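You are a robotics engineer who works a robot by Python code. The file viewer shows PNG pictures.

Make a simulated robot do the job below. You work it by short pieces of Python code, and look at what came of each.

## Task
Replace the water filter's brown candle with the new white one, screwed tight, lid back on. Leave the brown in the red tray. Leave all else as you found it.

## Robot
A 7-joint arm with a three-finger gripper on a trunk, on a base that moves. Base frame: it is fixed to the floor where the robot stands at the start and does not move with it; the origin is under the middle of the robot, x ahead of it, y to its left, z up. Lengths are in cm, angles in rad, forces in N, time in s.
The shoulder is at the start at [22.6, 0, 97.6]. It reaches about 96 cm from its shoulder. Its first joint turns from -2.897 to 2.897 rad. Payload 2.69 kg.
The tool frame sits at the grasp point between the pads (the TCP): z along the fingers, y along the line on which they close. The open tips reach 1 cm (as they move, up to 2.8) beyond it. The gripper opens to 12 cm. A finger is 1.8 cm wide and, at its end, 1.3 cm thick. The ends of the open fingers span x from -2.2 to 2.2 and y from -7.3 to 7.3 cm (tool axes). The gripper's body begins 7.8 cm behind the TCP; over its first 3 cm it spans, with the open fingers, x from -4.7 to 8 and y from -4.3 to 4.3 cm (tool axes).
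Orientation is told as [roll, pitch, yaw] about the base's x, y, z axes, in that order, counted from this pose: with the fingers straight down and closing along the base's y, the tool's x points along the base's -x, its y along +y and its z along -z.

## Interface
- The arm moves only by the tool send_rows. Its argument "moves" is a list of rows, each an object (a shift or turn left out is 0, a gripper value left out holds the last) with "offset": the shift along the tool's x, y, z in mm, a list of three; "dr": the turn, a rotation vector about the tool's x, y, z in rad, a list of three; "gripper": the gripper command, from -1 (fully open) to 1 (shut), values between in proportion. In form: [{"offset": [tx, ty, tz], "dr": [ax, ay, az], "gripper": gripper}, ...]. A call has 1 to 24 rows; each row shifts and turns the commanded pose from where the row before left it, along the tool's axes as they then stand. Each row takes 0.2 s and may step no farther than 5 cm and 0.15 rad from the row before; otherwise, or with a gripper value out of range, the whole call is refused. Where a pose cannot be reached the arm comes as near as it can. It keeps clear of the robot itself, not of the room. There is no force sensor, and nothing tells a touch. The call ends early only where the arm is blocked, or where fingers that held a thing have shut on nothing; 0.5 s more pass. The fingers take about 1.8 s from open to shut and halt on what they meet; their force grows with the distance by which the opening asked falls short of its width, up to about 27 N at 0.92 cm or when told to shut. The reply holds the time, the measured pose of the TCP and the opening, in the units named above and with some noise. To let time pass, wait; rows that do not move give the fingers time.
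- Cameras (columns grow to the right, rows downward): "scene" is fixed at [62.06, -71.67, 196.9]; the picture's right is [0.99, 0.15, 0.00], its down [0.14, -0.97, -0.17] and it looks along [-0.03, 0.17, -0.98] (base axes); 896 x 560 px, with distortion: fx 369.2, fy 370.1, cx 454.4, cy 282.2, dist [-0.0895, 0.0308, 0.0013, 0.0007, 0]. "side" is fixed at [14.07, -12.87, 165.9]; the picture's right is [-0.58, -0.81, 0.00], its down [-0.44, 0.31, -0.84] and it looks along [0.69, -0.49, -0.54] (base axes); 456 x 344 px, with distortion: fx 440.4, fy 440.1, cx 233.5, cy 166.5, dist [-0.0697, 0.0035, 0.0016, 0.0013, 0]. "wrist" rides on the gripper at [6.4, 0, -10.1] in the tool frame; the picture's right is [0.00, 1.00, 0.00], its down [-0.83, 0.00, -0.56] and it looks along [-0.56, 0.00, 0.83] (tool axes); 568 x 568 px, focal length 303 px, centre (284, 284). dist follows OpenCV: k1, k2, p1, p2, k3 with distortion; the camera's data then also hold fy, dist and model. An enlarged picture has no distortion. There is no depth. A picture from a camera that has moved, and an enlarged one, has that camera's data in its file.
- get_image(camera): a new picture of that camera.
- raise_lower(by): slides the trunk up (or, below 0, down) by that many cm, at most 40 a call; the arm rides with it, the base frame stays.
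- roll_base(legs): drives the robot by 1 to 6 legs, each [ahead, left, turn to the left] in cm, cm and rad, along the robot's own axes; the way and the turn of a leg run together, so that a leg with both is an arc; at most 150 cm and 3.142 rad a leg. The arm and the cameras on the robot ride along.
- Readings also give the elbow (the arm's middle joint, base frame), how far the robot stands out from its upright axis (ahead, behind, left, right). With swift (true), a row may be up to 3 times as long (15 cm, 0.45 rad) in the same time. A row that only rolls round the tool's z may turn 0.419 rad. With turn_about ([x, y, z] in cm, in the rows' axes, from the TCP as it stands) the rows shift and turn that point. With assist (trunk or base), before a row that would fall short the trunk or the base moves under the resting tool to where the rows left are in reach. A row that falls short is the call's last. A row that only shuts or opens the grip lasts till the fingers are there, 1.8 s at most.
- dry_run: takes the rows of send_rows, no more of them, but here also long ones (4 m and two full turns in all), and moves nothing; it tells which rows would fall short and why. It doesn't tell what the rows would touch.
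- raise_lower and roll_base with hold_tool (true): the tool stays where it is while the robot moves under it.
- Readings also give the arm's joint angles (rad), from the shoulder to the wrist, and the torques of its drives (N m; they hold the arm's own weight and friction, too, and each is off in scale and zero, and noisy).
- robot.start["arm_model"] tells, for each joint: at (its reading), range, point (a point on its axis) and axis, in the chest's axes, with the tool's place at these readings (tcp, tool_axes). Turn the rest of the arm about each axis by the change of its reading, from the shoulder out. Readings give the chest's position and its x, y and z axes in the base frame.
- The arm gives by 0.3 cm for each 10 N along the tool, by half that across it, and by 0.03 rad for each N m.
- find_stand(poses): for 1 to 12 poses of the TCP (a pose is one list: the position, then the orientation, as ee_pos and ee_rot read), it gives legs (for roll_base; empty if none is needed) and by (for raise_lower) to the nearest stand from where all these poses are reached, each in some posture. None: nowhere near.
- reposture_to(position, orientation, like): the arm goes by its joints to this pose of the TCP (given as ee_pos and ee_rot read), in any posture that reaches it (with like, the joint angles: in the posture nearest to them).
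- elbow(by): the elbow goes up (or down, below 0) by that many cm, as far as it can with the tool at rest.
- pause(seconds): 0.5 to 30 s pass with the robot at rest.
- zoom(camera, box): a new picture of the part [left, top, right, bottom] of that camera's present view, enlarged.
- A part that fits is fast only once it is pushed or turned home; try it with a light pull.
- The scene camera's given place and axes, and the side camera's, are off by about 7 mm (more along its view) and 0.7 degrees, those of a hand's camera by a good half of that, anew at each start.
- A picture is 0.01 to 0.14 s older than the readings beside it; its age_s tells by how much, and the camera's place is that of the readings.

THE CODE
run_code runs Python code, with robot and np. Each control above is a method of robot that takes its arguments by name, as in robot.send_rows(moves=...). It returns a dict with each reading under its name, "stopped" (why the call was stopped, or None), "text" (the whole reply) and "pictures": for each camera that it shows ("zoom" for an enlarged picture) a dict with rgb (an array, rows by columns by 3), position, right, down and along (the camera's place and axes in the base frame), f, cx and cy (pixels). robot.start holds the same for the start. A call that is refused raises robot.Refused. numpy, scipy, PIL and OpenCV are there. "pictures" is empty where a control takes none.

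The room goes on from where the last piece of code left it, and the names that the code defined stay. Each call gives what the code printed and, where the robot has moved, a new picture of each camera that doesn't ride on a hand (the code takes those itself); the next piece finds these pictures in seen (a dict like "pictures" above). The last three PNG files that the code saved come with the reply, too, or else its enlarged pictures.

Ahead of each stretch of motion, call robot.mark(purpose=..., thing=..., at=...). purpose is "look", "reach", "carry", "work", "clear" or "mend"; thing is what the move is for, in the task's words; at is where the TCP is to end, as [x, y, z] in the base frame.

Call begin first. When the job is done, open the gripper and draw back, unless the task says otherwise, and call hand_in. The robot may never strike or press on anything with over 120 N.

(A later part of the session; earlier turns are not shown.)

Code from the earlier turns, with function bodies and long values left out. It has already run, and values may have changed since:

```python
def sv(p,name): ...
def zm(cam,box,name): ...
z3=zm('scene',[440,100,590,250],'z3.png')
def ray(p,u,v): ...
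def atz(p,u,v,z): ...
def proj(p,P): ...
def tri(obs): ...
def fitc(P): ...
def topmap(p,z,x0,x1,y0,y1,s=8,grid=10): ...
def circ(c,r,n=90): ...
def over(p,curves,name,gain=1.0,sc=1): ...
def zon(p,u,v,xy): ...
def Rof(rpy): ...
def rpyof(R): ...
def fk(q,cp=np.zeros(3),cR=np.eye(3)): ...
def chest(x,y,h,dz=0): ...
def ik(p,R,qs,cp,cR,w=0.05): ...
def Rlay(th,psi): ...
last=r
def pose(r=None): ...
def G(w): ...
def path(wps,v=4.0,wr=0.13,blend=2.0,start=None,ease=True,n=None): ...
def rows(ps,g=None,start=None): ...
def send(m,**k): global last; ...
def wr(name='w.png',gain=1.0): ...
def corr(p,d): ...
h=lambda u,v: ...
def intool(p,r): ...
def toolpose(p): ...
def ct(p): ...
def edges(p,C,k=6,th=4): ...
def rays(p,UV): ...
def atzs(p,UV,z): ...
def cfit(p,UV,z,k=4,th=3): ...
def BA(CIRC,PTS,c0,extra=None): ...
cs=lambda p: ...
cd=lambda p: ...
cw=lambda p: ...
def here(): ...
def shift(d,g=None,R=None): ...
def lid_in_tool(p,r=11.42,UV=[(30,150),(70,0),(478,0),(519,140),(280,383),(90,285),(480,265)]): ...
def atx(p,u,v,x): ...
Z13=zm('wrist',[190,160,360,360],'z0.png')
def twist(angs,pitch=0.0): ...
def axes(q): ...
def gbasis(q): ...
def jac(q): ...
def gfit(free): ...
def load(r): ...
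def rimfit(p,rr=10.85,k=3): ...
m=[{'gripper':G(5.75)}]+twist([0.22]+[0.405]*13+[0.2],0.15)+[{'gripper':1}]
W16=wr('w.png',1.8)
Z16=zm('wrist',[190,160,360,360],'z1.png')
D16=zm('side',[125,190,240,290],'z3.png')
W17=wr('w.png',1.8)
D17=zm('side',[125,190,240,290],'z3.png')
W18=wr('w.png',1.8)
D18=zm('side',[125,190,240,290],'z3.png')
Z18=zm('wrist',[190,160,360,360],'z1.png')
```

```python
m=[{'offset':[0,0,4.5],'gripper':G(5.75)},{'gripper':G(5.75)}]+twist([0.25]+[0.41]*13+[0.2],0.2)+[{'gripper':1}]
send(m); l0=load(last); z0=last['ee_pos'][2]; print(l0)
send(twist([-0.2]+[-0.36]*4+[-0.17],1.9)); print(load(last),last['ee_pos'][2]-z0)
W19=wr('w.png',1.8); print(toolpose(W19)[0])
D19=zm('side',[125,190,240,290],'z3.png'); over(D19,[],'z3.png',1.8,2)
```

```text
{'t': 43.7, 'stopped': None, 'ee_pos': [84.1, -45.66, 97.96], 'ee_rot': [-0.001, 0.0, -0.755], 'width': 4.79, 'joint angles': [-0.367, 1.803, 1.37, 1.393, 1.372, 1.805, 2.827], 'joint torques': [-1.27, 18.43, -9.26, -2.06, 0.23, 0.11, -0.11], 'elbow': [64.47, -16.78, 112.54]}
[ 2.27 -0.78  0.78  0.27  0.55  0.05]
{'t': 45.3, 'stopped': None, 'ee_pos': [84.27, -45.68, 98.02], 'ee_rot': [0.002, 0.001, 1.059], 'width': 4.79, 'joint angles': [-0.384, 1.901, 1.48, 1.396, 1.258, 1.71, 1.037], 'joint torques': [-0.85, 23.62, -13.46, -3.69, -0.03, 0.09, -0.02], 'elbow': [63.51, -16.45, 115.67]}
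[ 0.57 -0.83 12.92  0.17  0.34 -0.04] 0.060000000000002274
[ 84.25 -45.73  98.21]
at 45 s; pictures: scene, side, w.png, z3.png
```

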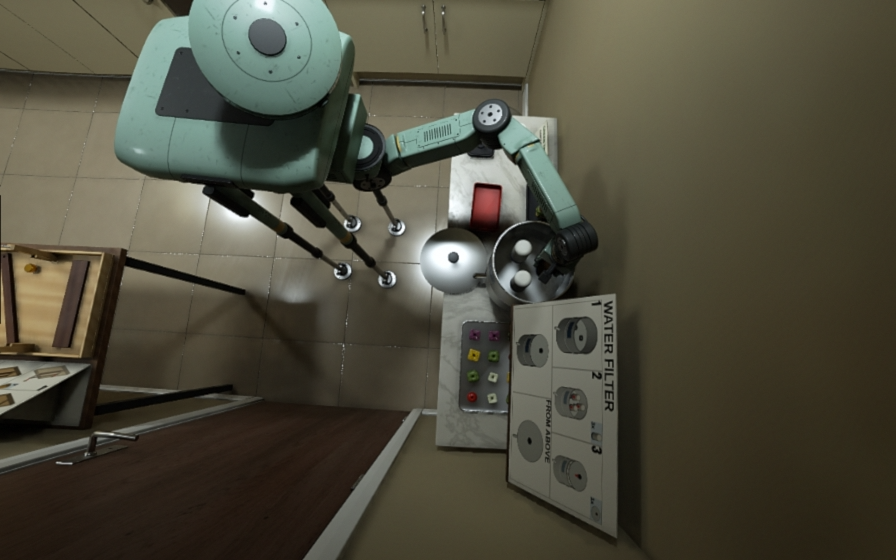

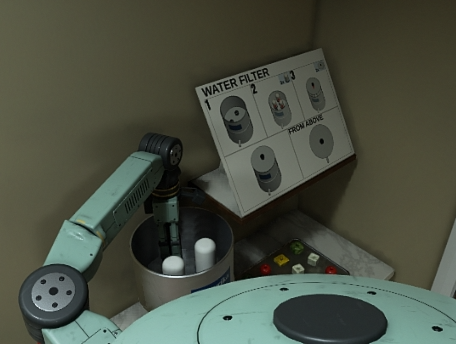

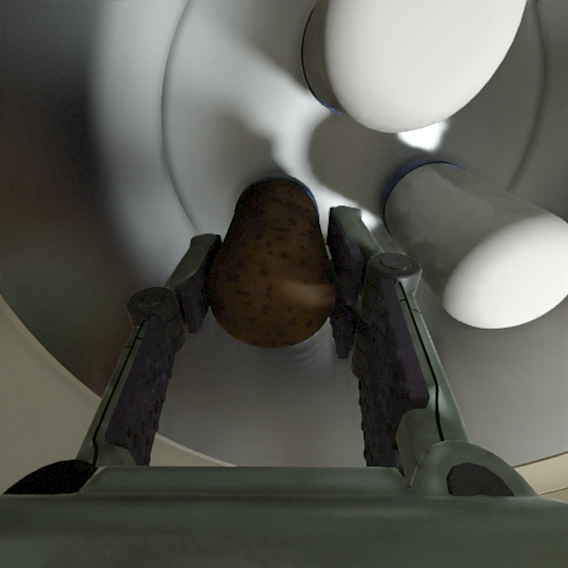

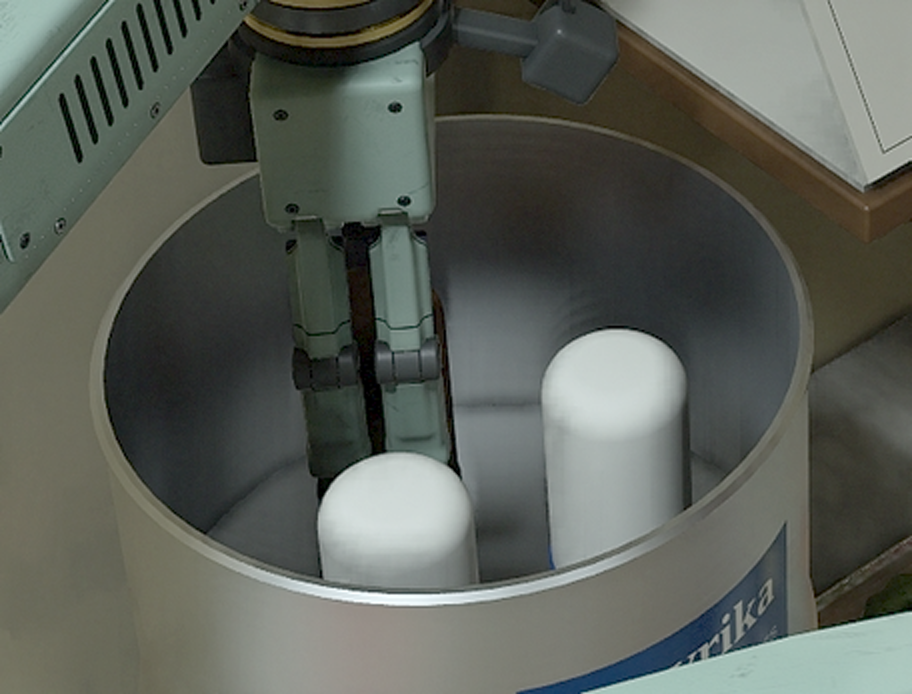

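```python
send(twist([-0.2]+[-0.36]*10+[-0.17],0.2)); print(load(last),last['ee_pos'][2]-z0)
W20=wr('w.png',1.8); print(toolpose(W20)[0])
D20=zm('side',[125,190,240,290],'z3.png'); over(D20,[],'z3.png',1.8,2)
```

```text
{'t': 48.0, 'stopped': None, 'ee_pos': [84.19, -45.62, 98.27], 'ee_rot': [0.0, -0.002, -1.25], 'width': 4.79, 'joint angles': [-0.387, 1.998, 1.592, 1.395, 1.145, 1.621, -2.899], 'joint torques': [-1.01, 23.54, -13.24, -4.98, 0.41, -0.58, 0.05], 'elbow': [62.41, -16.87, 118.27]}
[-0.58  0.08 11.83 -0.38 -0.66 -0.11] 0.3100000000000023
[ 84.23 -45.5   98.2 ]
at 48 s; pictures: scene, side, w.png, z3.png
```

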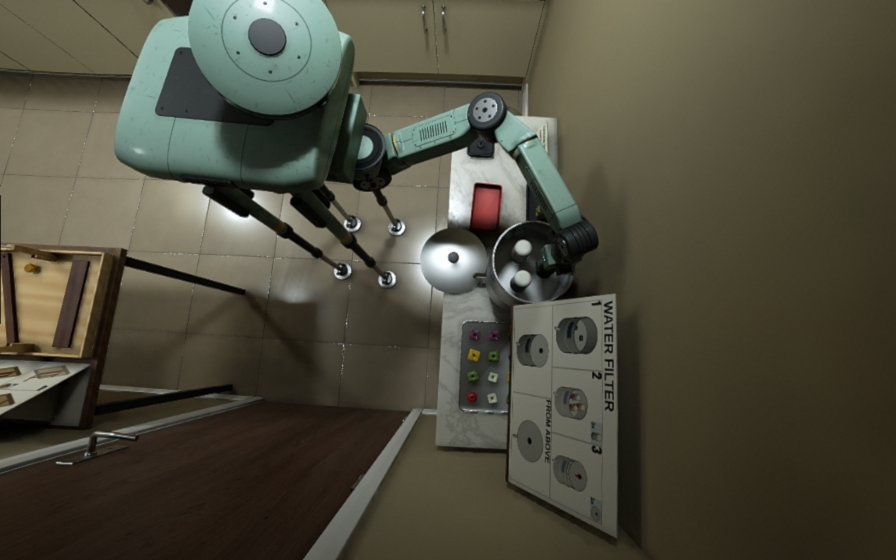

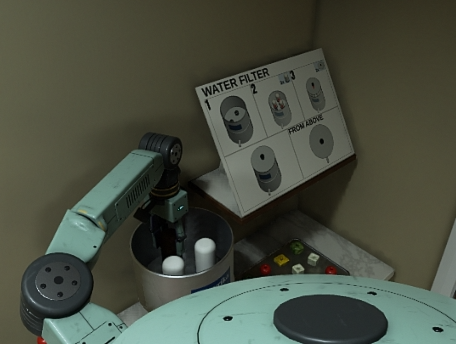

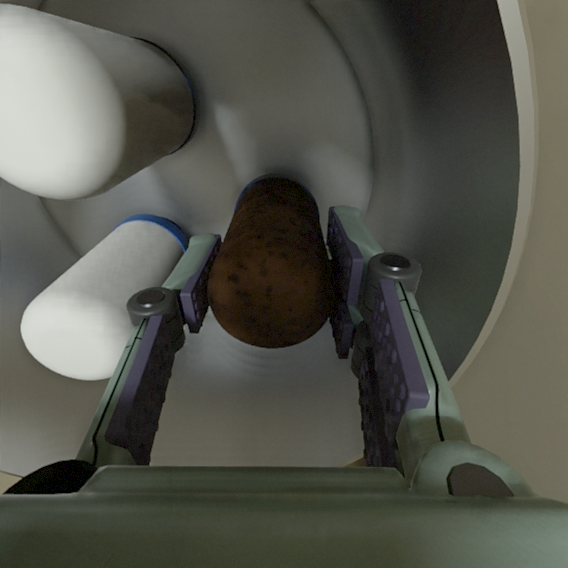

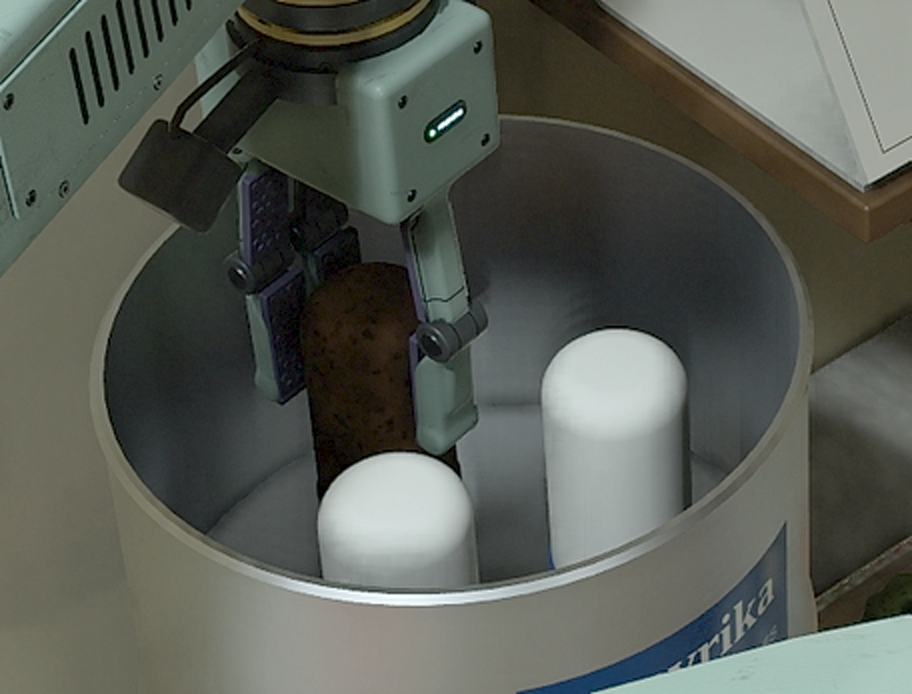

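```python
m=[{'offset':[0,0,3.0],'gripper':G(5.75)},{'gripper':G(5.75)}]+twist([0.25]+[0.41]*13+[0.2],0.2)+[{'gripper':1}]+twist([-0.2]+[-0.4]*4+[-0.2],1.6)
send(m); print(load(last))
W21=wr('w.png',1.8); print(toolpose(W21)[0])
D21=zm('side',[125,190,240,290],'z3.png'); over(D21,[],'z3.png',1.8,2)
```

```text
{'t': 53.9, 'stopped': None, 'ee_pos': [84.23, -45.73, 98.61], 'ee_rot': [-0.001, -0.002, 1.251], 'width': 4.86, 'joint angles': [-0.38, 1.92, 1.489, 1.386, 1.243, 1.709, 0.85], 'joint torques': [-1.67, 19.18, -9.47, -2.77, 0.18, -0.04, -0.05], 'elbow': [63.26, -16.61, 116.16]}
[-0.85  1.16  1.72 -0.29 -0.25 -0.01]
[ 84.2  -45.76  98.61]
at 54 s; pictures: scene, side, w.png, z3.png
```

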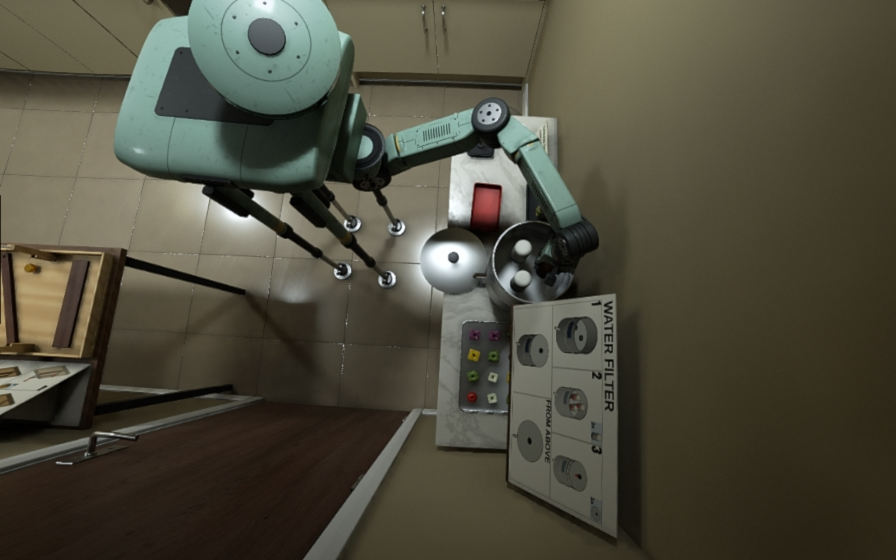

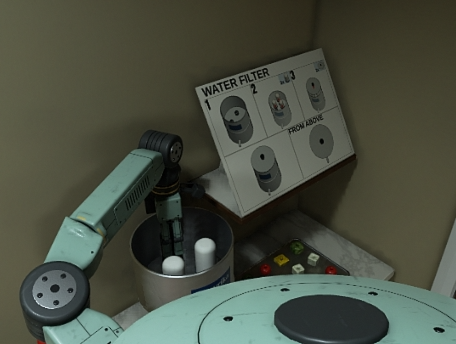

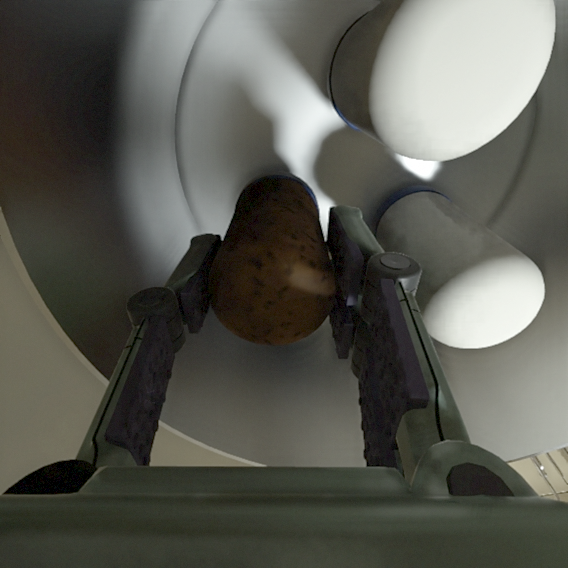

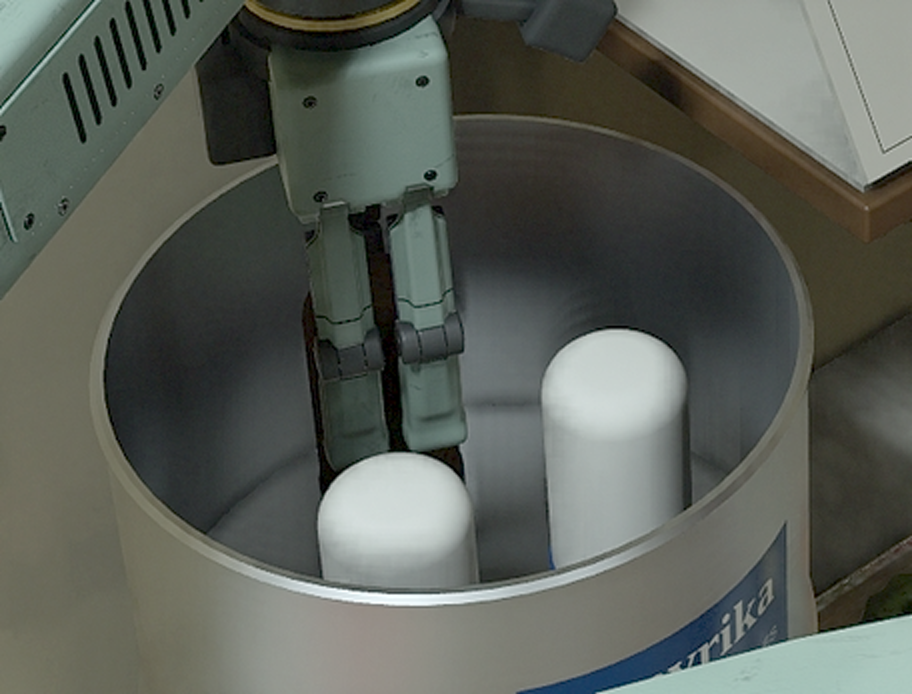

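```python
SOCK=np.array([84.23,-45.62])
def cst(r=None):
    r=r or last; return np.array(r['chest position']),np.array(r['chest axes']).T
def dry(wps,start=None):
    return robot.dry_run(moves=rows([(np.array(p,float),R) for p,R in wps],start=start))['text']
print([atz(cs(z3),*q,76.3) for q in [(293,316),(398,323),(382,500),(276,489)]])
for th,psi in [(1.05,-1.08),(1.05,-0.9),(0.9,-1.08),(1.15,-1.08)]:
    wps=[([84.2,-45.65,102],Rof([0,0,1.25])),([83.5,-45.3,113.8],Rof([0,0,0.6])),([70,-29,113.8],Rof([0,0,-0.1])),([66.5,-23,100],Rlay(0.15,-0.5)),([65,-22,88],Rlay(0.6,-0.8)),([63.5,-21,80.5],Rlay(th,psi))]
    print(th,psi,dry(wps))
```

```text
[array([ 59.99, -14.01,  76.3 ]), array([ 70.08, -13.26,  76.3 ]), array([ 70.78, -31.07,  76.3 ]), array([ 60.79, -31.45,  76.3 ])]
1.05 -1.08 would fall short: row 5, 6 (row 5: joint 7 at its end (1 is at the shoulder); short by 2.1 cm and 0.105 rad; another posture of the arm reaches the last pose; with assist the robot looks for a place from which the rows are in reach)
1.05 -0.9 would fall short: row 5, 6 (row 5: joint 7 at its end (1 is at the shoulder); short by 2.1 cm and 0.105 rad; another posture of the arm reaches the last pose; with assist the robot looks for a place from which the rows are in reach)
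0.9 -1.08 would fall short: row 5, 6 (row 5: joint 7 at its end (1 is at the shoulder); short by 2.1 cm and 0.105 rad; another posture of the arm reaches the last pose; with assist the robot looks for a place from which the rows are in reach)
1.15 -1.08 would fall short: row 5, 6 (row 5: joint 7 at its end (1 is at the shoulder); short by 2.1 cm and 0.105 rad; another posture of the arm reaches the last pose; with assist the robot looks for a place from which the rows are in reach)
at 54 s; pictures: scene, side
```

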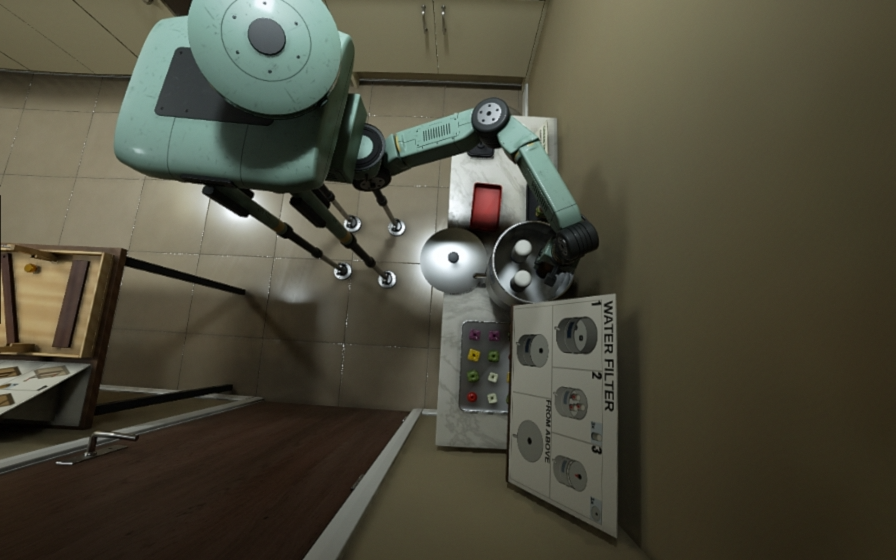

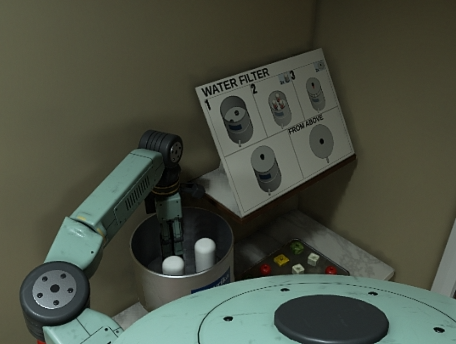

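```python
def Rlay(th,psi): return Rof([0,th,psi+np.pi])
for th,psi in [(1.05,-1.08),(1.05,-1.25),(0.9,-1.08),(1.2,-1.08),(0.9,-1.5),(1.0,-1.9)]:
    wps=[([84.2,-45.65,102],Rof([0,0,1.25])),([83.5,-45.3,113.8],Rof([0,0,1.4])),([70,-29,113.8],Rlay(0.1,psi)),([66.5,-23,100],Rlay(0.35,psi)),([65,-22,88],Rlay(0.75,psi)),([63.5,-21,80.5],Rlay(th,psi))]
    print(th,psi,dry(wps))
    qs=np.array(last['joint angles']); cp,cR=cst()
    for i,(p,R) in enumerate(path(wps)):
        qs,e=ik(p,R,qs,cp,cR)
        F=fk(qs,cp,cR)[2]
        if i%4==0 and i>6: print('    ',p,qs,round(e,2),F[3],F[5])
    print('    ',p,qs,round(e,2),F[3],F[5])
```

```text
1.05 -1.08 every row is in reach
     [ 72.16 -31.61 113.77] [-0.96  2.13  1.11  1.7   0.9   1.8   0.21] 0.0 [ 50.11  -3.62 124.08] [ 71.32 -29.81 137.22]
     [ 67.27 -24.32 103.01] [-1.36  1.81  1.05  2.14  1.02  1.56  0.15] 0.0 [ 40.92   6.96 113.8 ] [ 64.04 -18.27 125.53]
     [ 65.   -22.    88.34] [-1.75  1.26  1.37  2.41  1.31  1.27  0.46] 0.0 [27.75  8.35 93.13] [ 57.5   -7.96 105.68]
     [ 63.5 -21.   80.5] [-2.08  0.96  1.71  2.34  1.31  1.2   0.9 ] 0.0 [19.25  0.96 82.51] [53.88 -2.99 92.21]
1.05 -1.25 every row is in reach
     [ 72.16 -31.61 113.77] [-0.94  2.11  1.1   1.69  0.92  1.83  0.34] 0.0 [ 50.8   -3.57 123.35] [ 71.61 -29.7  137.22]
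     [ 67.27 -24.32 103.01] [-1.32  1.77  1.04  2.11  1.01  1.62  0.32] 0.0 [ 42.14   6.93 112.54] [ 65.11 -17.81 125.53]
     [ 65.   -22.    88.34] [-1.69  1.23  1.34  2.32  1.23  1.37  0.63] 0.0 [30.02  8.13 92.07] [ 59.98  -6.89 105.68]
     [ 63.5 -21.   80.5] [-1.97  0.93  1.62  2.24  1.23  1.35  1.01] 0.0 [22.57  1.58 81.78] [57.06 -1.62 92.21]
0.9 -1.08 every row is in reach
     [ 71.49 -30.78 113.68] [-1.    2.13  1.09  1.72  0.9   1.79  0.18] 0.0 [ 49.22  -2.8  123.98] [ 70.56 -28.89 137.13]
     [ 66.92 -23.74 101.53] [-1.39  1.77  1.06  2.18  1.05  1.54  0.17] 0.0 [ 39.87   7.72 112.22] [ 63.41 -17.17 123.86]
     [ 64.61 -21.74  86.13] [-1.82  1.2   1.45  2.41  1.34  1.24  0.54] 0.0 [25.78  7.31 90.75] [ 56.75  -7.03 102.74]
     [ 63.5 -21.   80.5] [-1.99  1.06  1.66  2.38  1.39  1.2   0.76] 0.0 [20.94  3.74 85.66] [54.81 -4.74 95.13]
1.2 -1.08 would fall short: row 6 (row 6: the arm would meet the robot's body; short by 1.1 cm and 0.07 rad; another posture of the arm reaches the last pose; with assist the robot looks for a place from which the rows are in reach)
     [ 71.96 -31.36 113.75] [-0.97  2.13  1.1   1.7   0.9   1.8   0.2 ] 0.0 [ 49.85  -3.38 124.05] [ 71.1  -29.54 137.2 ]
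     [ 67.16 -24.14 102.58] [-1.37  1.8   1.05  2.15  1.03  1.56  0.16] 0.0 [ 40.62   7.19 113.34] [ 63.85 -17.95 125.05]
     [ 64.97 -21.98  88.05] [-1.77  1.24  1.38  2.41  1.31  1.26  0.48] 0.0 [27.28  8.08 92.41] [ 57.3   -7.63 105.07]
     [ 63.5 -21.   80.5] [-2.17  0.86  1.76  2.29  1.23  1.21  1.03] 0.0 [18.23 -2.05 79.61] [53.16 -1.65 89.03]
     [ 63.5 -21.   80.5] [-2.17  0.86  1.76  2.29  1.23  1.21  1.03] 0.0 [18.23 -2.05 79.61] [53.16 -1.65 89.03]
0.9 -1.5 every row is in reach
     [ 71.49 -30.78 113.68] [-0.95  2.07  1.06  1.7   0.92  1.87  0.52] 0.0 [ 51.08  -2.78 122.1 ] [ 71.37 -28.69 137.13]
     [ 66.92 -23.74 101.53] [-1.3   1.69  1.06  2.09  1.01  1.68  0.57] 0.0 [ 43.08   7.29 109.44] [ 66.39 -16.31 123.86]
     [ 64.61 -21.74  86.13] [-1.63  1.15  1.36  2.2   1.16  1.51  0.91] 0.0 [32.12  7.07 89.33] [ 63.44  -5.1  102.74]
     [ 63.5 -21.   80.5] [-1.76  1.01  1.51  2.16  1.21  1.51  1.08] 0.0 [28.36  4.51 84.51] [62.2  -2.61 95.13]
1.0 -1.9 every row is in reach
     [ 71.49 -30.78 113.68] [-0.9   2.01  1.04  1.67  0.95  1.94  0.84] 0.0 [ 52.77  -3.14 120.55] [ 72.15 -28.79 137.13]
     [ 66.92 -23.74 101.53] [-1.2   1.65  1.05  2.01  0.98  1.82  0.92] 0.0 [ 46.26   6.18 107.93] [ 69.33 -16.69 123.86]
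     [ 64.61 -21.74  86.13] [-1.44  1.16  1.33  2.01  1.05  1.74  1.2 ] 0.0 [38.36  6.44 89.87] [ 70.14  -5.57 102.32]
     [ 63.5 -21.   80.5] [-1.53  1.    1.44  1.92  1.05  1.77  1.35] 0.0 [35.39  4.29 84.59] [69.91 -2.26 93.22]
at 54 s; pictures: scene, side
```

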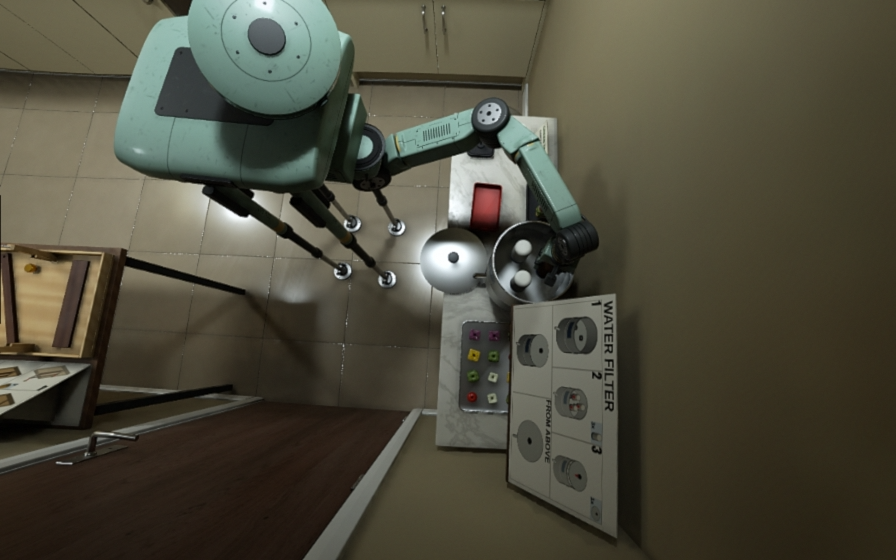

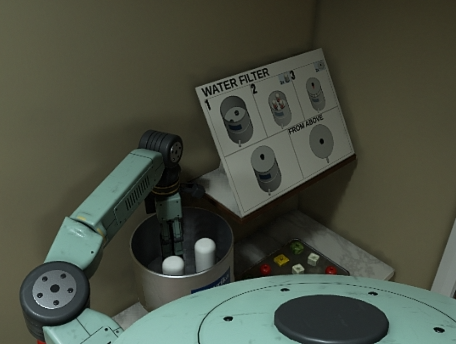

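```python
psi=-1.15
st=(np.array([84.22,-45.72,98.61]),pose()[1])
pre=[(st[0]+[0,0,dz],st[1]) for dz in (0.4,1.2,2.6)]
ps=pre+path([([84.0,-45.6,106],st[1]),([83.3,-45.1,114.2],Rof([0,0,1.4])),([70,-29,114],Rlay(0.1,psi)),([66.3,-23,101],Rlay(0.35,psi))],v=3.9,blend=1.5,start=pre[-1])
print(np.array([p for p,_ in ps]))
m=rows(ps,start=st); d=robot.dry_run(moves=m)['text']; print(d)
if d.startswith('every'):
    robot.mark(purpose='carry',thing='brown candle',at=[63.7,-21,80.5])
    send(m[:2]); L=load(last); print(L)
    if L[2]<8: send(m[2:])
    W22=wr('w.png',1.8); print(toolpose(W22)[0])
    S22=zm('scene',[500,230,590,300],'z2.png'); over(S22,[],'z2.png',1.5)
    D22=zm('side',[125,200,240,290],'z3.png'); over(D22,[],'z3.png',1.8,2)
```

```text
[[ 84.22 -45.72  99.01]
 [ 84.22 -45.72  99.81]
 [ 84.22 -45.72 101.21]
 [ 84.12 -45.67 103.27]
 [ 83.91 -45.53 107.01]
 [ 83.59 -45.31 110.73]
 [ 82.87 -44.56 113.72]
 [ 80.75 -42.01 114.16]
 [ 78.36 -39.12 114.13]
 [ 75.97 -36.23 114.09]
 [ 73.59 -33.34 114.05]
 [ 71.23 -30.48 113.95]
 [ 69.56 -28.27 112.3 ]
 [ 68.6  -26.72 109.07]
 [ 67.66 -25.2  105.78]
 [ 66.72 -23.68 102.48]
 [ 66.3  -23.   101.  ]]
every row is in reach
{'t': 54.7, 'stopped': None, 'ee_pos': [84.29, -45.78, 99.87], 'ee_rot': [0.0, 0.0, 1.249], 'width': 4.86, 'joint angles': [-0.372, 1.934, 1.478, 1.363, 1.232, 1.728, 0.86], 'joint torques': [-0.81, 18.64, -9.52, -2.93, 0.15, 0.04, -0.03], 'elbow': [63.32, -16.98, 116.74]}
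[ 1.58 -1.25  1.98  0.29  0.4  -0.03]
{'t': 58.2, 'stopped': None, 'ee_pos': [66.21, -22.82, 101.15], 'ee_rot': [0.0, 0.35, 1.991], 'width': 4.86, 'joint angles': [-1.405, 1.691, 1.035, 2.187, 1.054, 1.581, 0.244], 'joint torques': [-1.14, 11.77, -8.49, -3.37, 0.0, -0.66, -0.03], 'elbow': [39.21, 8.48, 109.67]}
[ 66.22 -22.76 101.31]
at 58 s; pictures: scene, side, w.png, z2.png, z3.png
```

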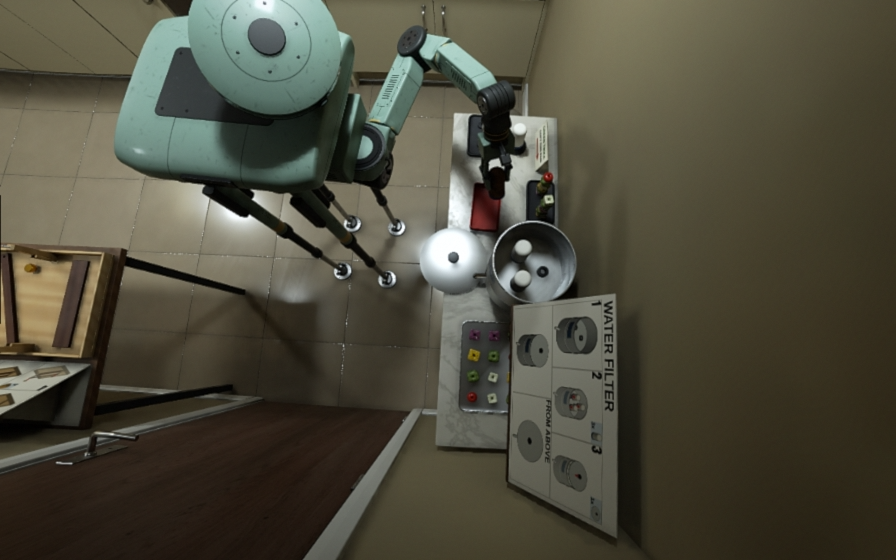

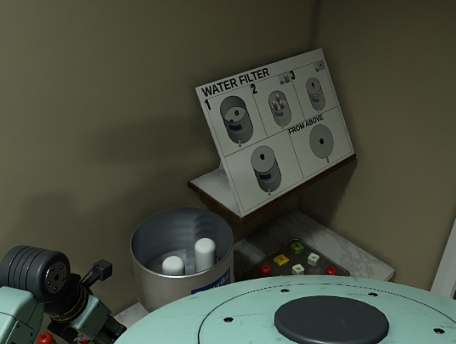

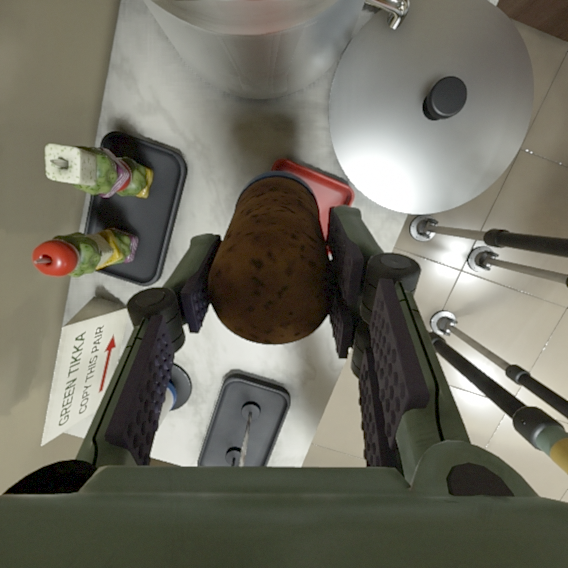

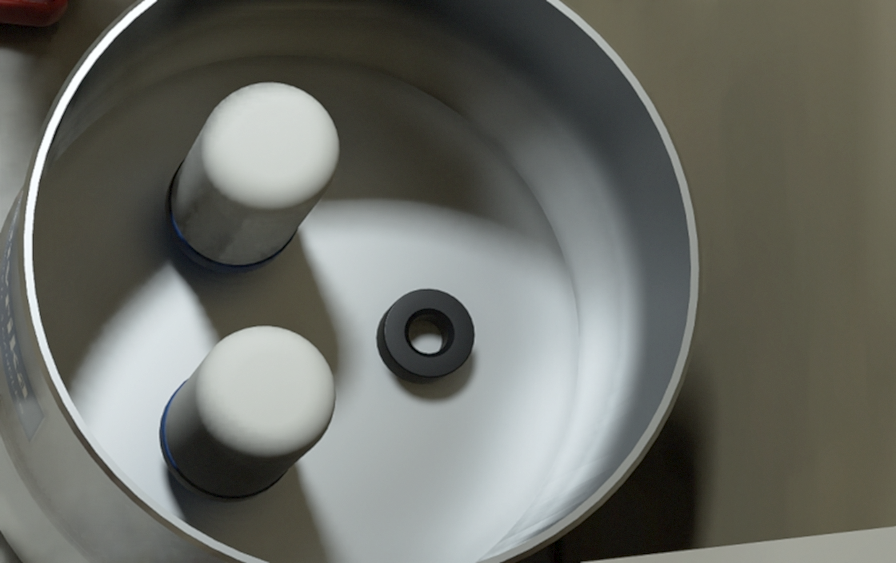

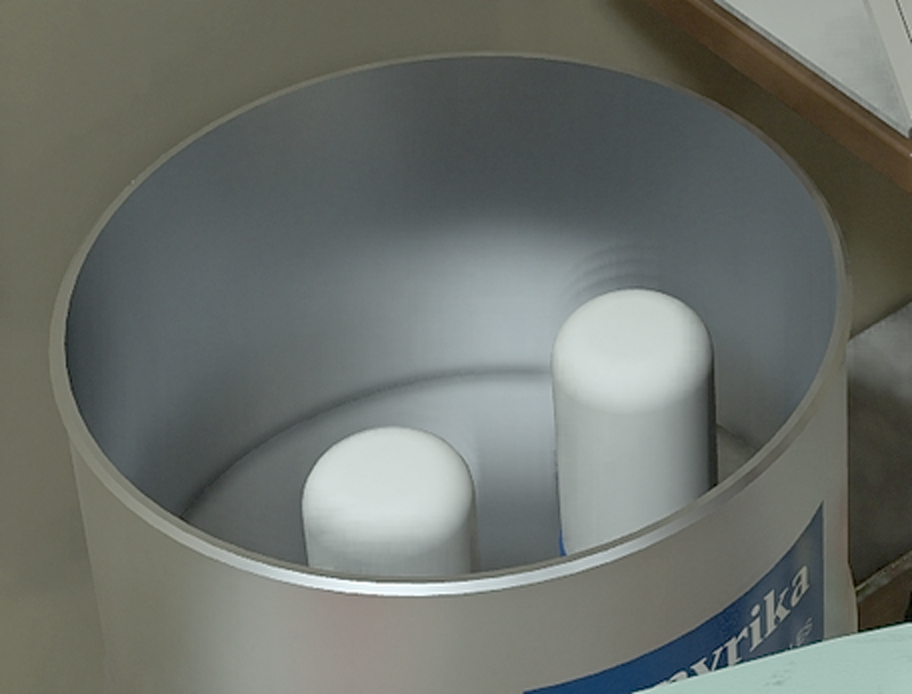

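```python
Z22=zm('wrist',[190,160,360,360],'z1.png'); over(Z22,[],'z1.png',2.4,2)
K22=zm('wrist',[190,360,310,480],'z2.png'); over(K22,[],'z2.png',1.8)
A22=zm('scene',[455,75,535,205],'z3.png'); over(A22,[],'z3.png',2.2,2)
print('socket',[cfit(cs(S22),[(384,333),(429,289),(474,333),(429,377)],z,3)[:3] for z in (89.4,89.8)],cfit(cs(S22),[(405,333),(429,309),(454,333),(429,357)],89.7,3)[:3])
q=cw(ct(Z13)); print([atx(q,290,35,x) for x in (2.4,2.55)],[atx(q,290,48,x) for x in (2.4,2.55)])
```

```text
socket [(array([ 84.45, -45.34]), np.float64(1.6685296013499706), np.float64(0.011741607365411563)), (array([ 84.37, -45.44]), np.float64(1.6623033192634051), np.float64(0.011697792404330396))] (array([ 84.38, -45.43]), np.float64(0.9291344091996747), np.float64(3.979153751923321e-12))
[array([2.4 , 0.06, 7.68]), array([2.55, 0.07, 7.05])] [array([2.4 , 0.08, 6.69]), array([2.55, 0.09, 6.1 ])]
at 58 s; pictures: z1.png, z2.png, z3.png
```

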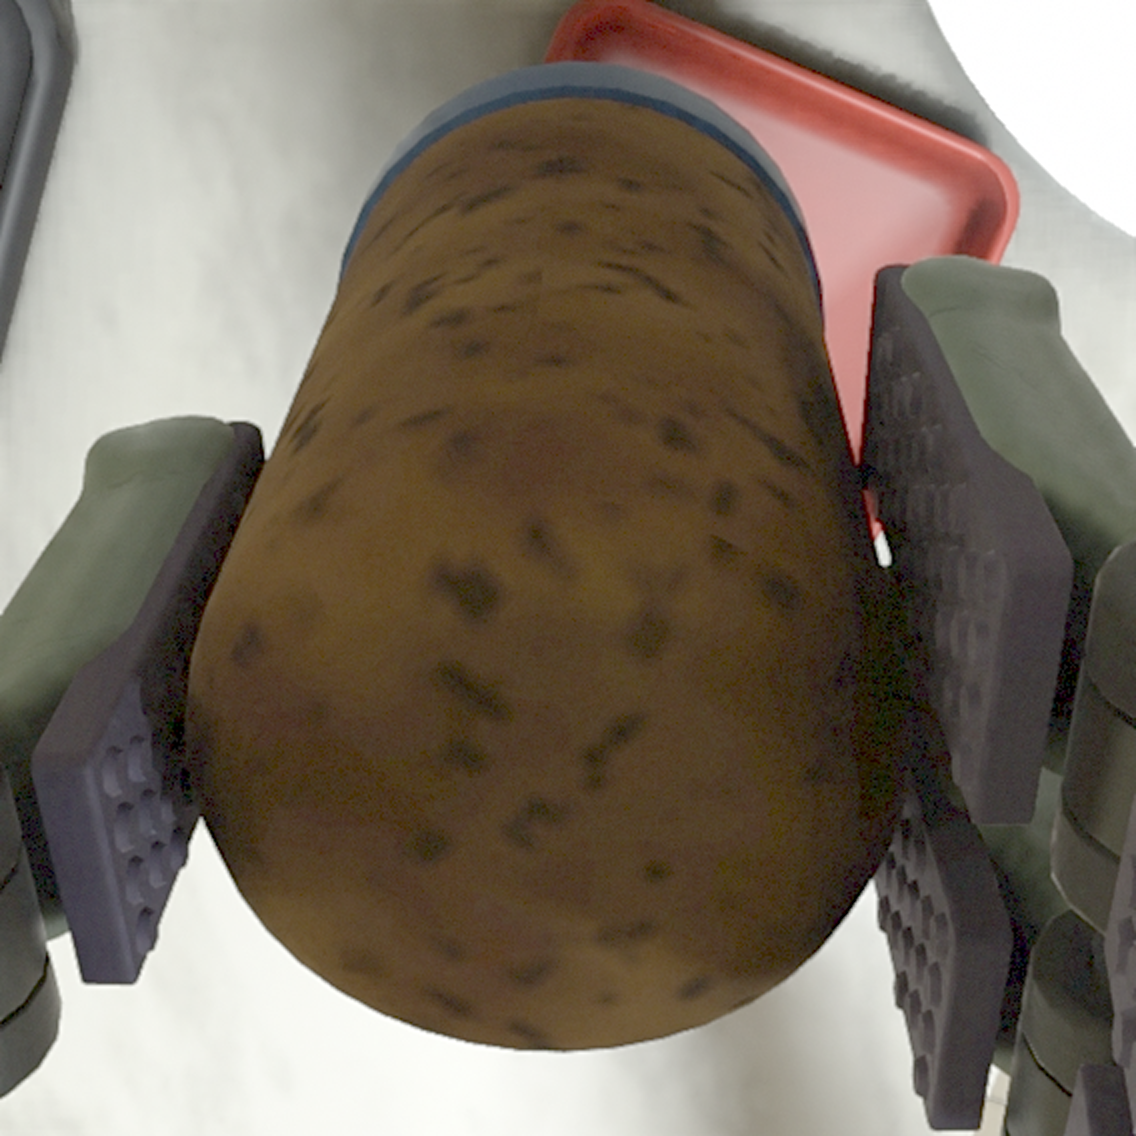

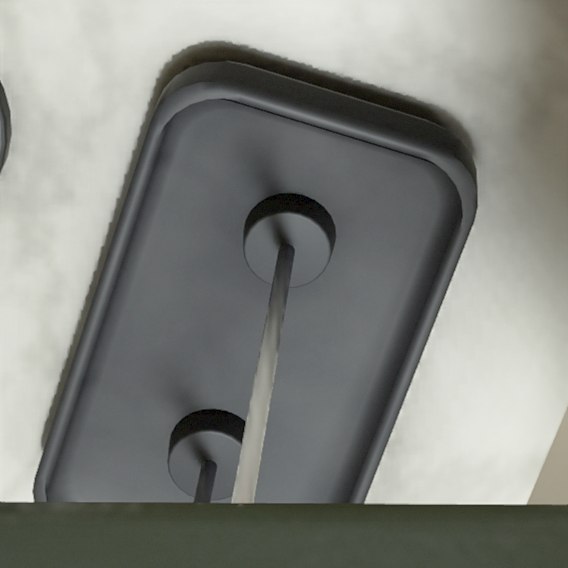

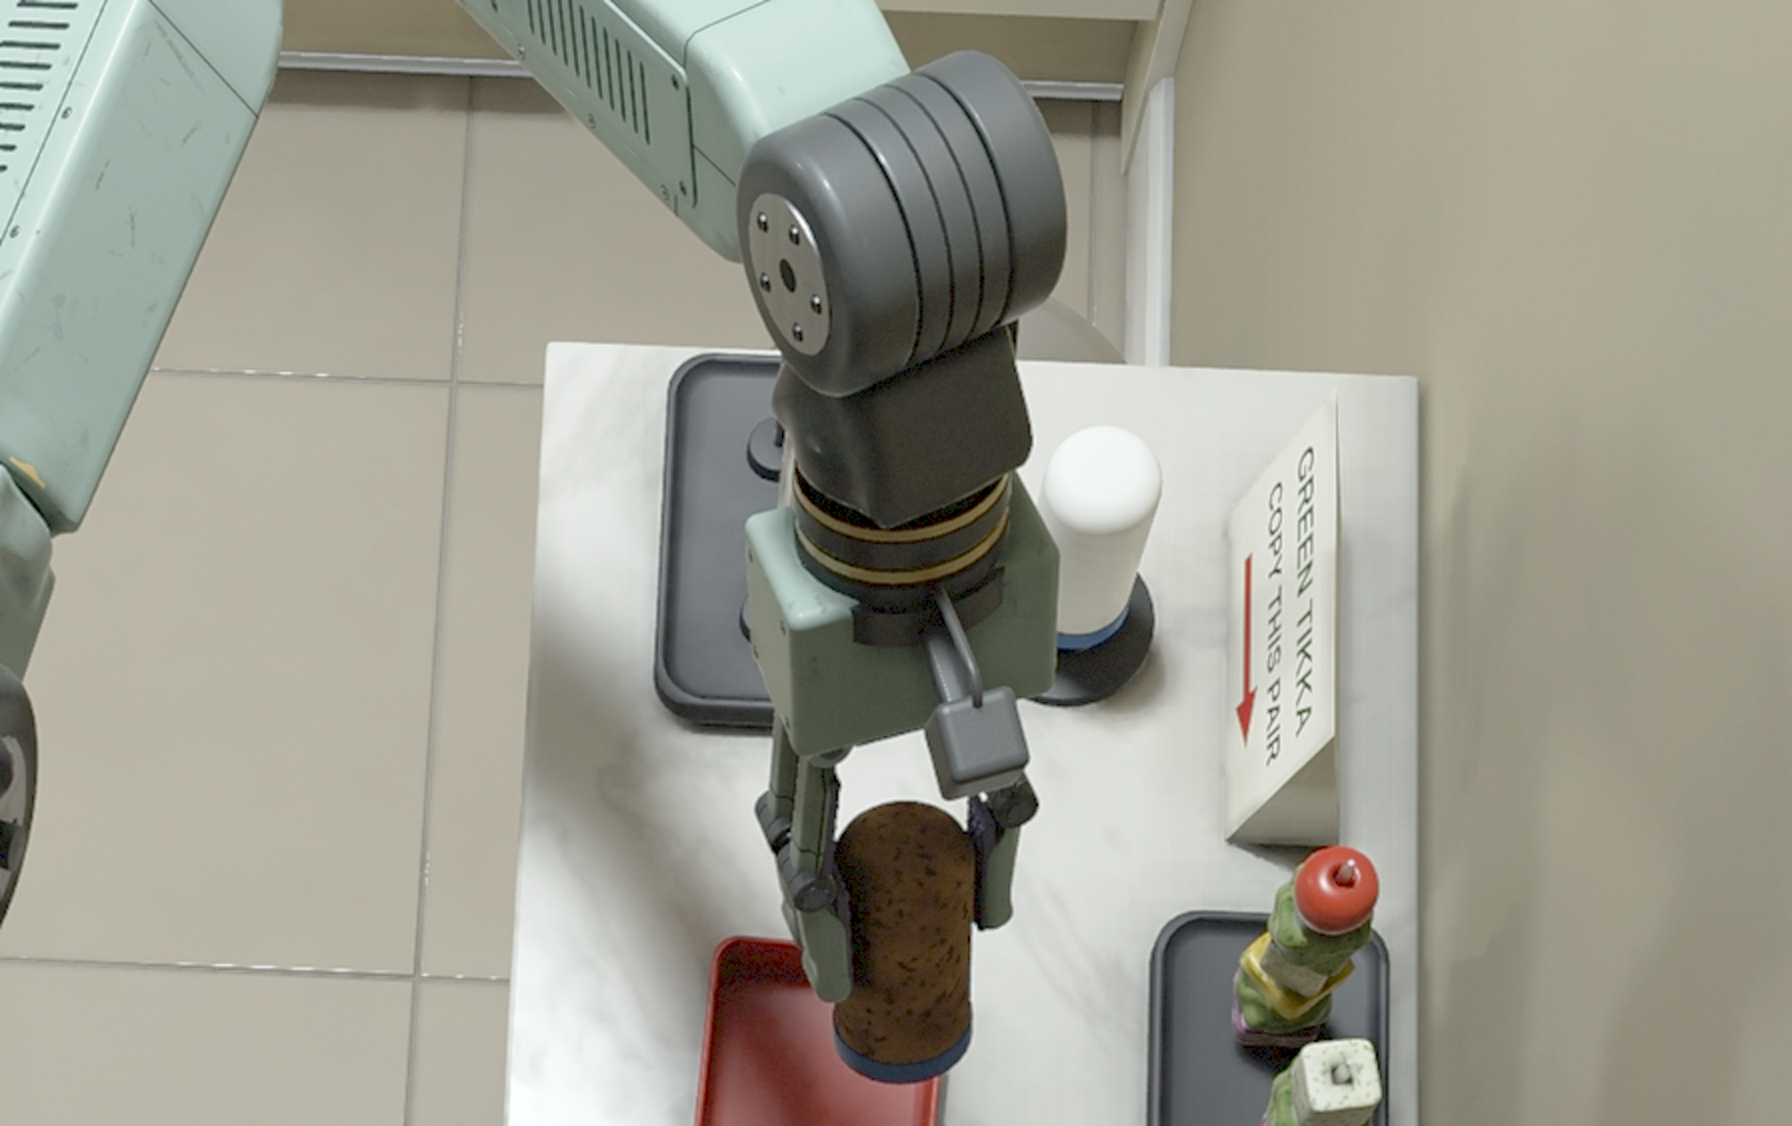

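```python
b1=tri([(cs(z3),318,177),(cw(K22),287,246)]); b2=tri([(cs(z3),321,103),(cw(K22),209,461)]); print(b1,b2)
t1=zon(cs(z3),329,93,b1[0][:2]); t2=zon(cs(z3),332,12,b2[0][:2]); print(t1,t2)
T=(toolpose(W22)[0]+pose()[0])/2; R=pose()[1]
for L in (7.4,7.8,8.2):
    C=(circ([0,0,L],2.5)@R.T)+T; uv=proj(cs(A22),C)*2+.5; C2=(circ([0,0,-0.7],2.35)@R.T)+T; uv2=proj(cs(A22),C2)*2+.5; print(L,uv[uv[:,1].argmax()],uv[:,0].min(),uv[:,0].max(),uv2[uv2[:,1].argmin()])
print('tray end',atz(cw(Z22),*h(650,8),76.3),atz(cw(Z22),*h(985,155),76.3),atz(cw(Z22),*h(1005,250),76.3),atz(cw(Z22),*h(550,55),76.3))
print(tri([(cw(Z22),*h(1008,170)),(cs(z3),281,486)]),tri([(cw(Z22),*h(585,2)),(cs(z3),378,492)]))
def laypose(th,psi,contact=(66.95,-27.2),zf=74.3,L=7.8):
    a=np.array([np.cos(psi),np.sin(psi),0]); R=Rlay(th,psi)
    cc=np.array([*contact,zf])+2.5*np.cos(th)*a+[0,0,2.5*np.sin(th)]
    return cc-L*R[:,2],R
def segd(a,b,p):
    t=np.clip((p-a)@(b-a)/((b-a)@(b-a)),0,1); return np.linalg.norm(a+t*(b-a)-p)
pf,Rf=laypose(0.98,-1.13); print(pf)
wps=[([65.0,-23,91],Rlay(0.72,-1.13)),(pf+[0,0,4],Rf),(pf,Rf)]
qs=np.array(last['joint angles']); cp,cR=cst()
for p,R in path(wps,v=3):
    qs,e=ik(p,R,qs,cp,cR); F=fk(qs,cp,cR)[2]
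    print(p,qs,F[3],F[5],'clear',[round(min(segd(F[4],F[5],t),segd(F[5],p,t)),1) for t in (t1,t2)])
print(dry(wps))
```

```text
(array([60.43, -0.35, 78.15]), [0.03, 0.03]) (array([59.57,  8.12, 77.16]), [0.11, 0.11])
[60.51 -0.34 91.52] [59.71  8.12 90.67]
7.4 [ 894.47 1080.13] 826.9030048980935 968.2909978614086 [903.31 805.26]
7.8 [ 894.45 1087.91] 827.101226181105 968.0402324911399 [903.31 805.26]
8.2 [ 894.44 1095.64] 827.2981961558226 967.79105837676 [903.31 805.26]
tray end [ 68.71 -30.74  76.3 ] [ 61.35 -31.    76.3 ] [ 60.13 -29.51  76.3 ] [ 70.17 -29.11  76.3 ]
(array([ 61.01, -31.01,  76.28]), [0.22, 0.22]) (array([ 70.13, -30.32,  76.19]), [0.19, 0.19])
[ 64.78 -22.6   80.72]
[ 66.02 -22.85  99.55] [-1.44  1.62  1.06  2.23  1.09  1.54  0.26] [ 38.17   8.85 107.18] [ 62.17 -14.33 121.15] clear [np.float64(24.5), np.float64(25.6)]
[ 65.67 -22.9   96.64] [-1.51  1.5   1.11  2.3   1.15  1.47  0.3 ] [ 35.84   9.44 102.71] [ 60.84 -12.38 117.13] clear [np.float64(21.8), np.float64(22.8)]
[ 65.33 -22.95  93.73] [-1.59  1.38  1.18  2.35  1.21  1.4   0.36] [33.21  9.31 98.02] [ 59.55 -10.54 112.88] clear [np.float64(18.9), np.float64(20.6)]
[ 65.05 -22.93  90.81] [-1.67  1.25  1.27  2.38  1.27  1.35  0.44] [30.33  8.33 93.24] [ 58.38  -8.77 108.39] clear [np.float64(16.0), np.float64(18.7)]
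[ 64.9  -22.8   87.89] [-1.78  1.12  1.38  2.39  1.3   1.31  0.57] [27.24  6.3  88.32] [ 57.36  -6.83 103.45] clear [np.float64(12.7), np.float64(16.9)]
[ 64.81 -22.66  84.97] [-1.89  0.99  1.5   2.36  1.32  1.28  0.72] [24.42  3.45 83.99] [56.53 -5.1  98.28] clear [np.float64(9.0), np.float64(14.8)]
[ 64.78 -22.61  82.04] [-1.94  0.95  1.59  2.34  1.36  1.27  0.79] [23.29  2.19 82.55] [56.44 -4.92 95.15] clear [np.float64(7.1), np.float64(14.0)]
[ 64.78 -22.6   80.72] [-1.96  0.94  1.63  2.33  1.38  1.26  0.82] [22.88  1.7  82.05] [56.44 -4.92 93.83] clear [np.float64(6.5), np.float64(13.7)]
every row is in reach
at 58 s; pictures: scene, side
```

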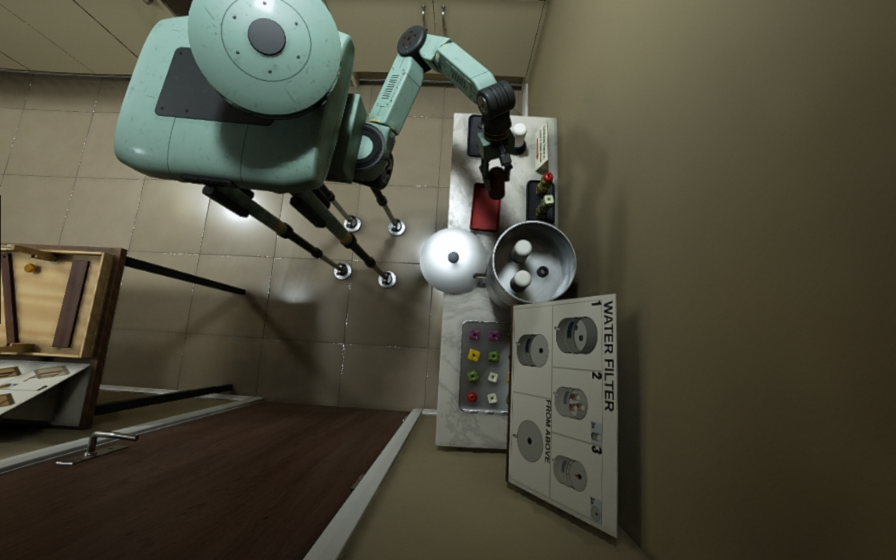

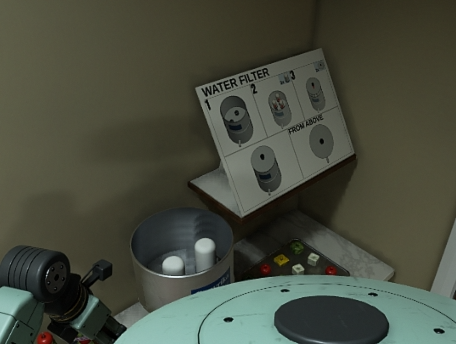

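```python
th,psi=0.92,-1.05
pf,Rf=laypose(th,psi,contact=(67.2,-26.8),zf=74.25,L=7.5); print(pf)
st=((toolpose(W22)[0]+pose()[0])/2,pose()[1])
wps=[([65.0,-23,91],Rlay(0.70,psi)),(pf+[0,0,4.5],Rf),(pf+[0,0,1.8],Rf)]
ps=path(wps,v=3.2,wr=0.12,blend=1,start=st); m=rows(ps,start=st); d=robot.dry_run(moves=m+[{'offset':(Rf.T@np.array([-8,14,-38])).tolist()}])['text']; print(d)
if d.startswith('every'):
    send(m); print(fk(np.array(last['joint angles']),*cst())[2][5])
    W23=wr('w.png',1.8); print(toolpose(W23)[0])
    A23=zm('scene',[435,105,525,240],'z3.png'); over(A23,[],'z3.png',2.2,2)
```

```text
[ 64.98 -22.94  80.78]
every row is in reach
{'t': 60.0, 'stopped': None, 'ee_pos': [65.32, -23.2, 82.52], 'ee_rot': [-0.001, 0.921, 2.092], 'width': 4.86, 'joint angles': [-1.915, 0.995, 1.585, 2.407, 1.454, 1.218, 0.63], 'joint torques': [-0.83, 8.1, -7.71, 2.62, -0.64, -1.16, -0.13], 'elbow': [23.77, 3.55, 83.65]}
[55.85 -7.07 96.84]
[ 65.21 -23.1   82.66]
at 60 s; pictures: scene, side, w.png, z3.png
```

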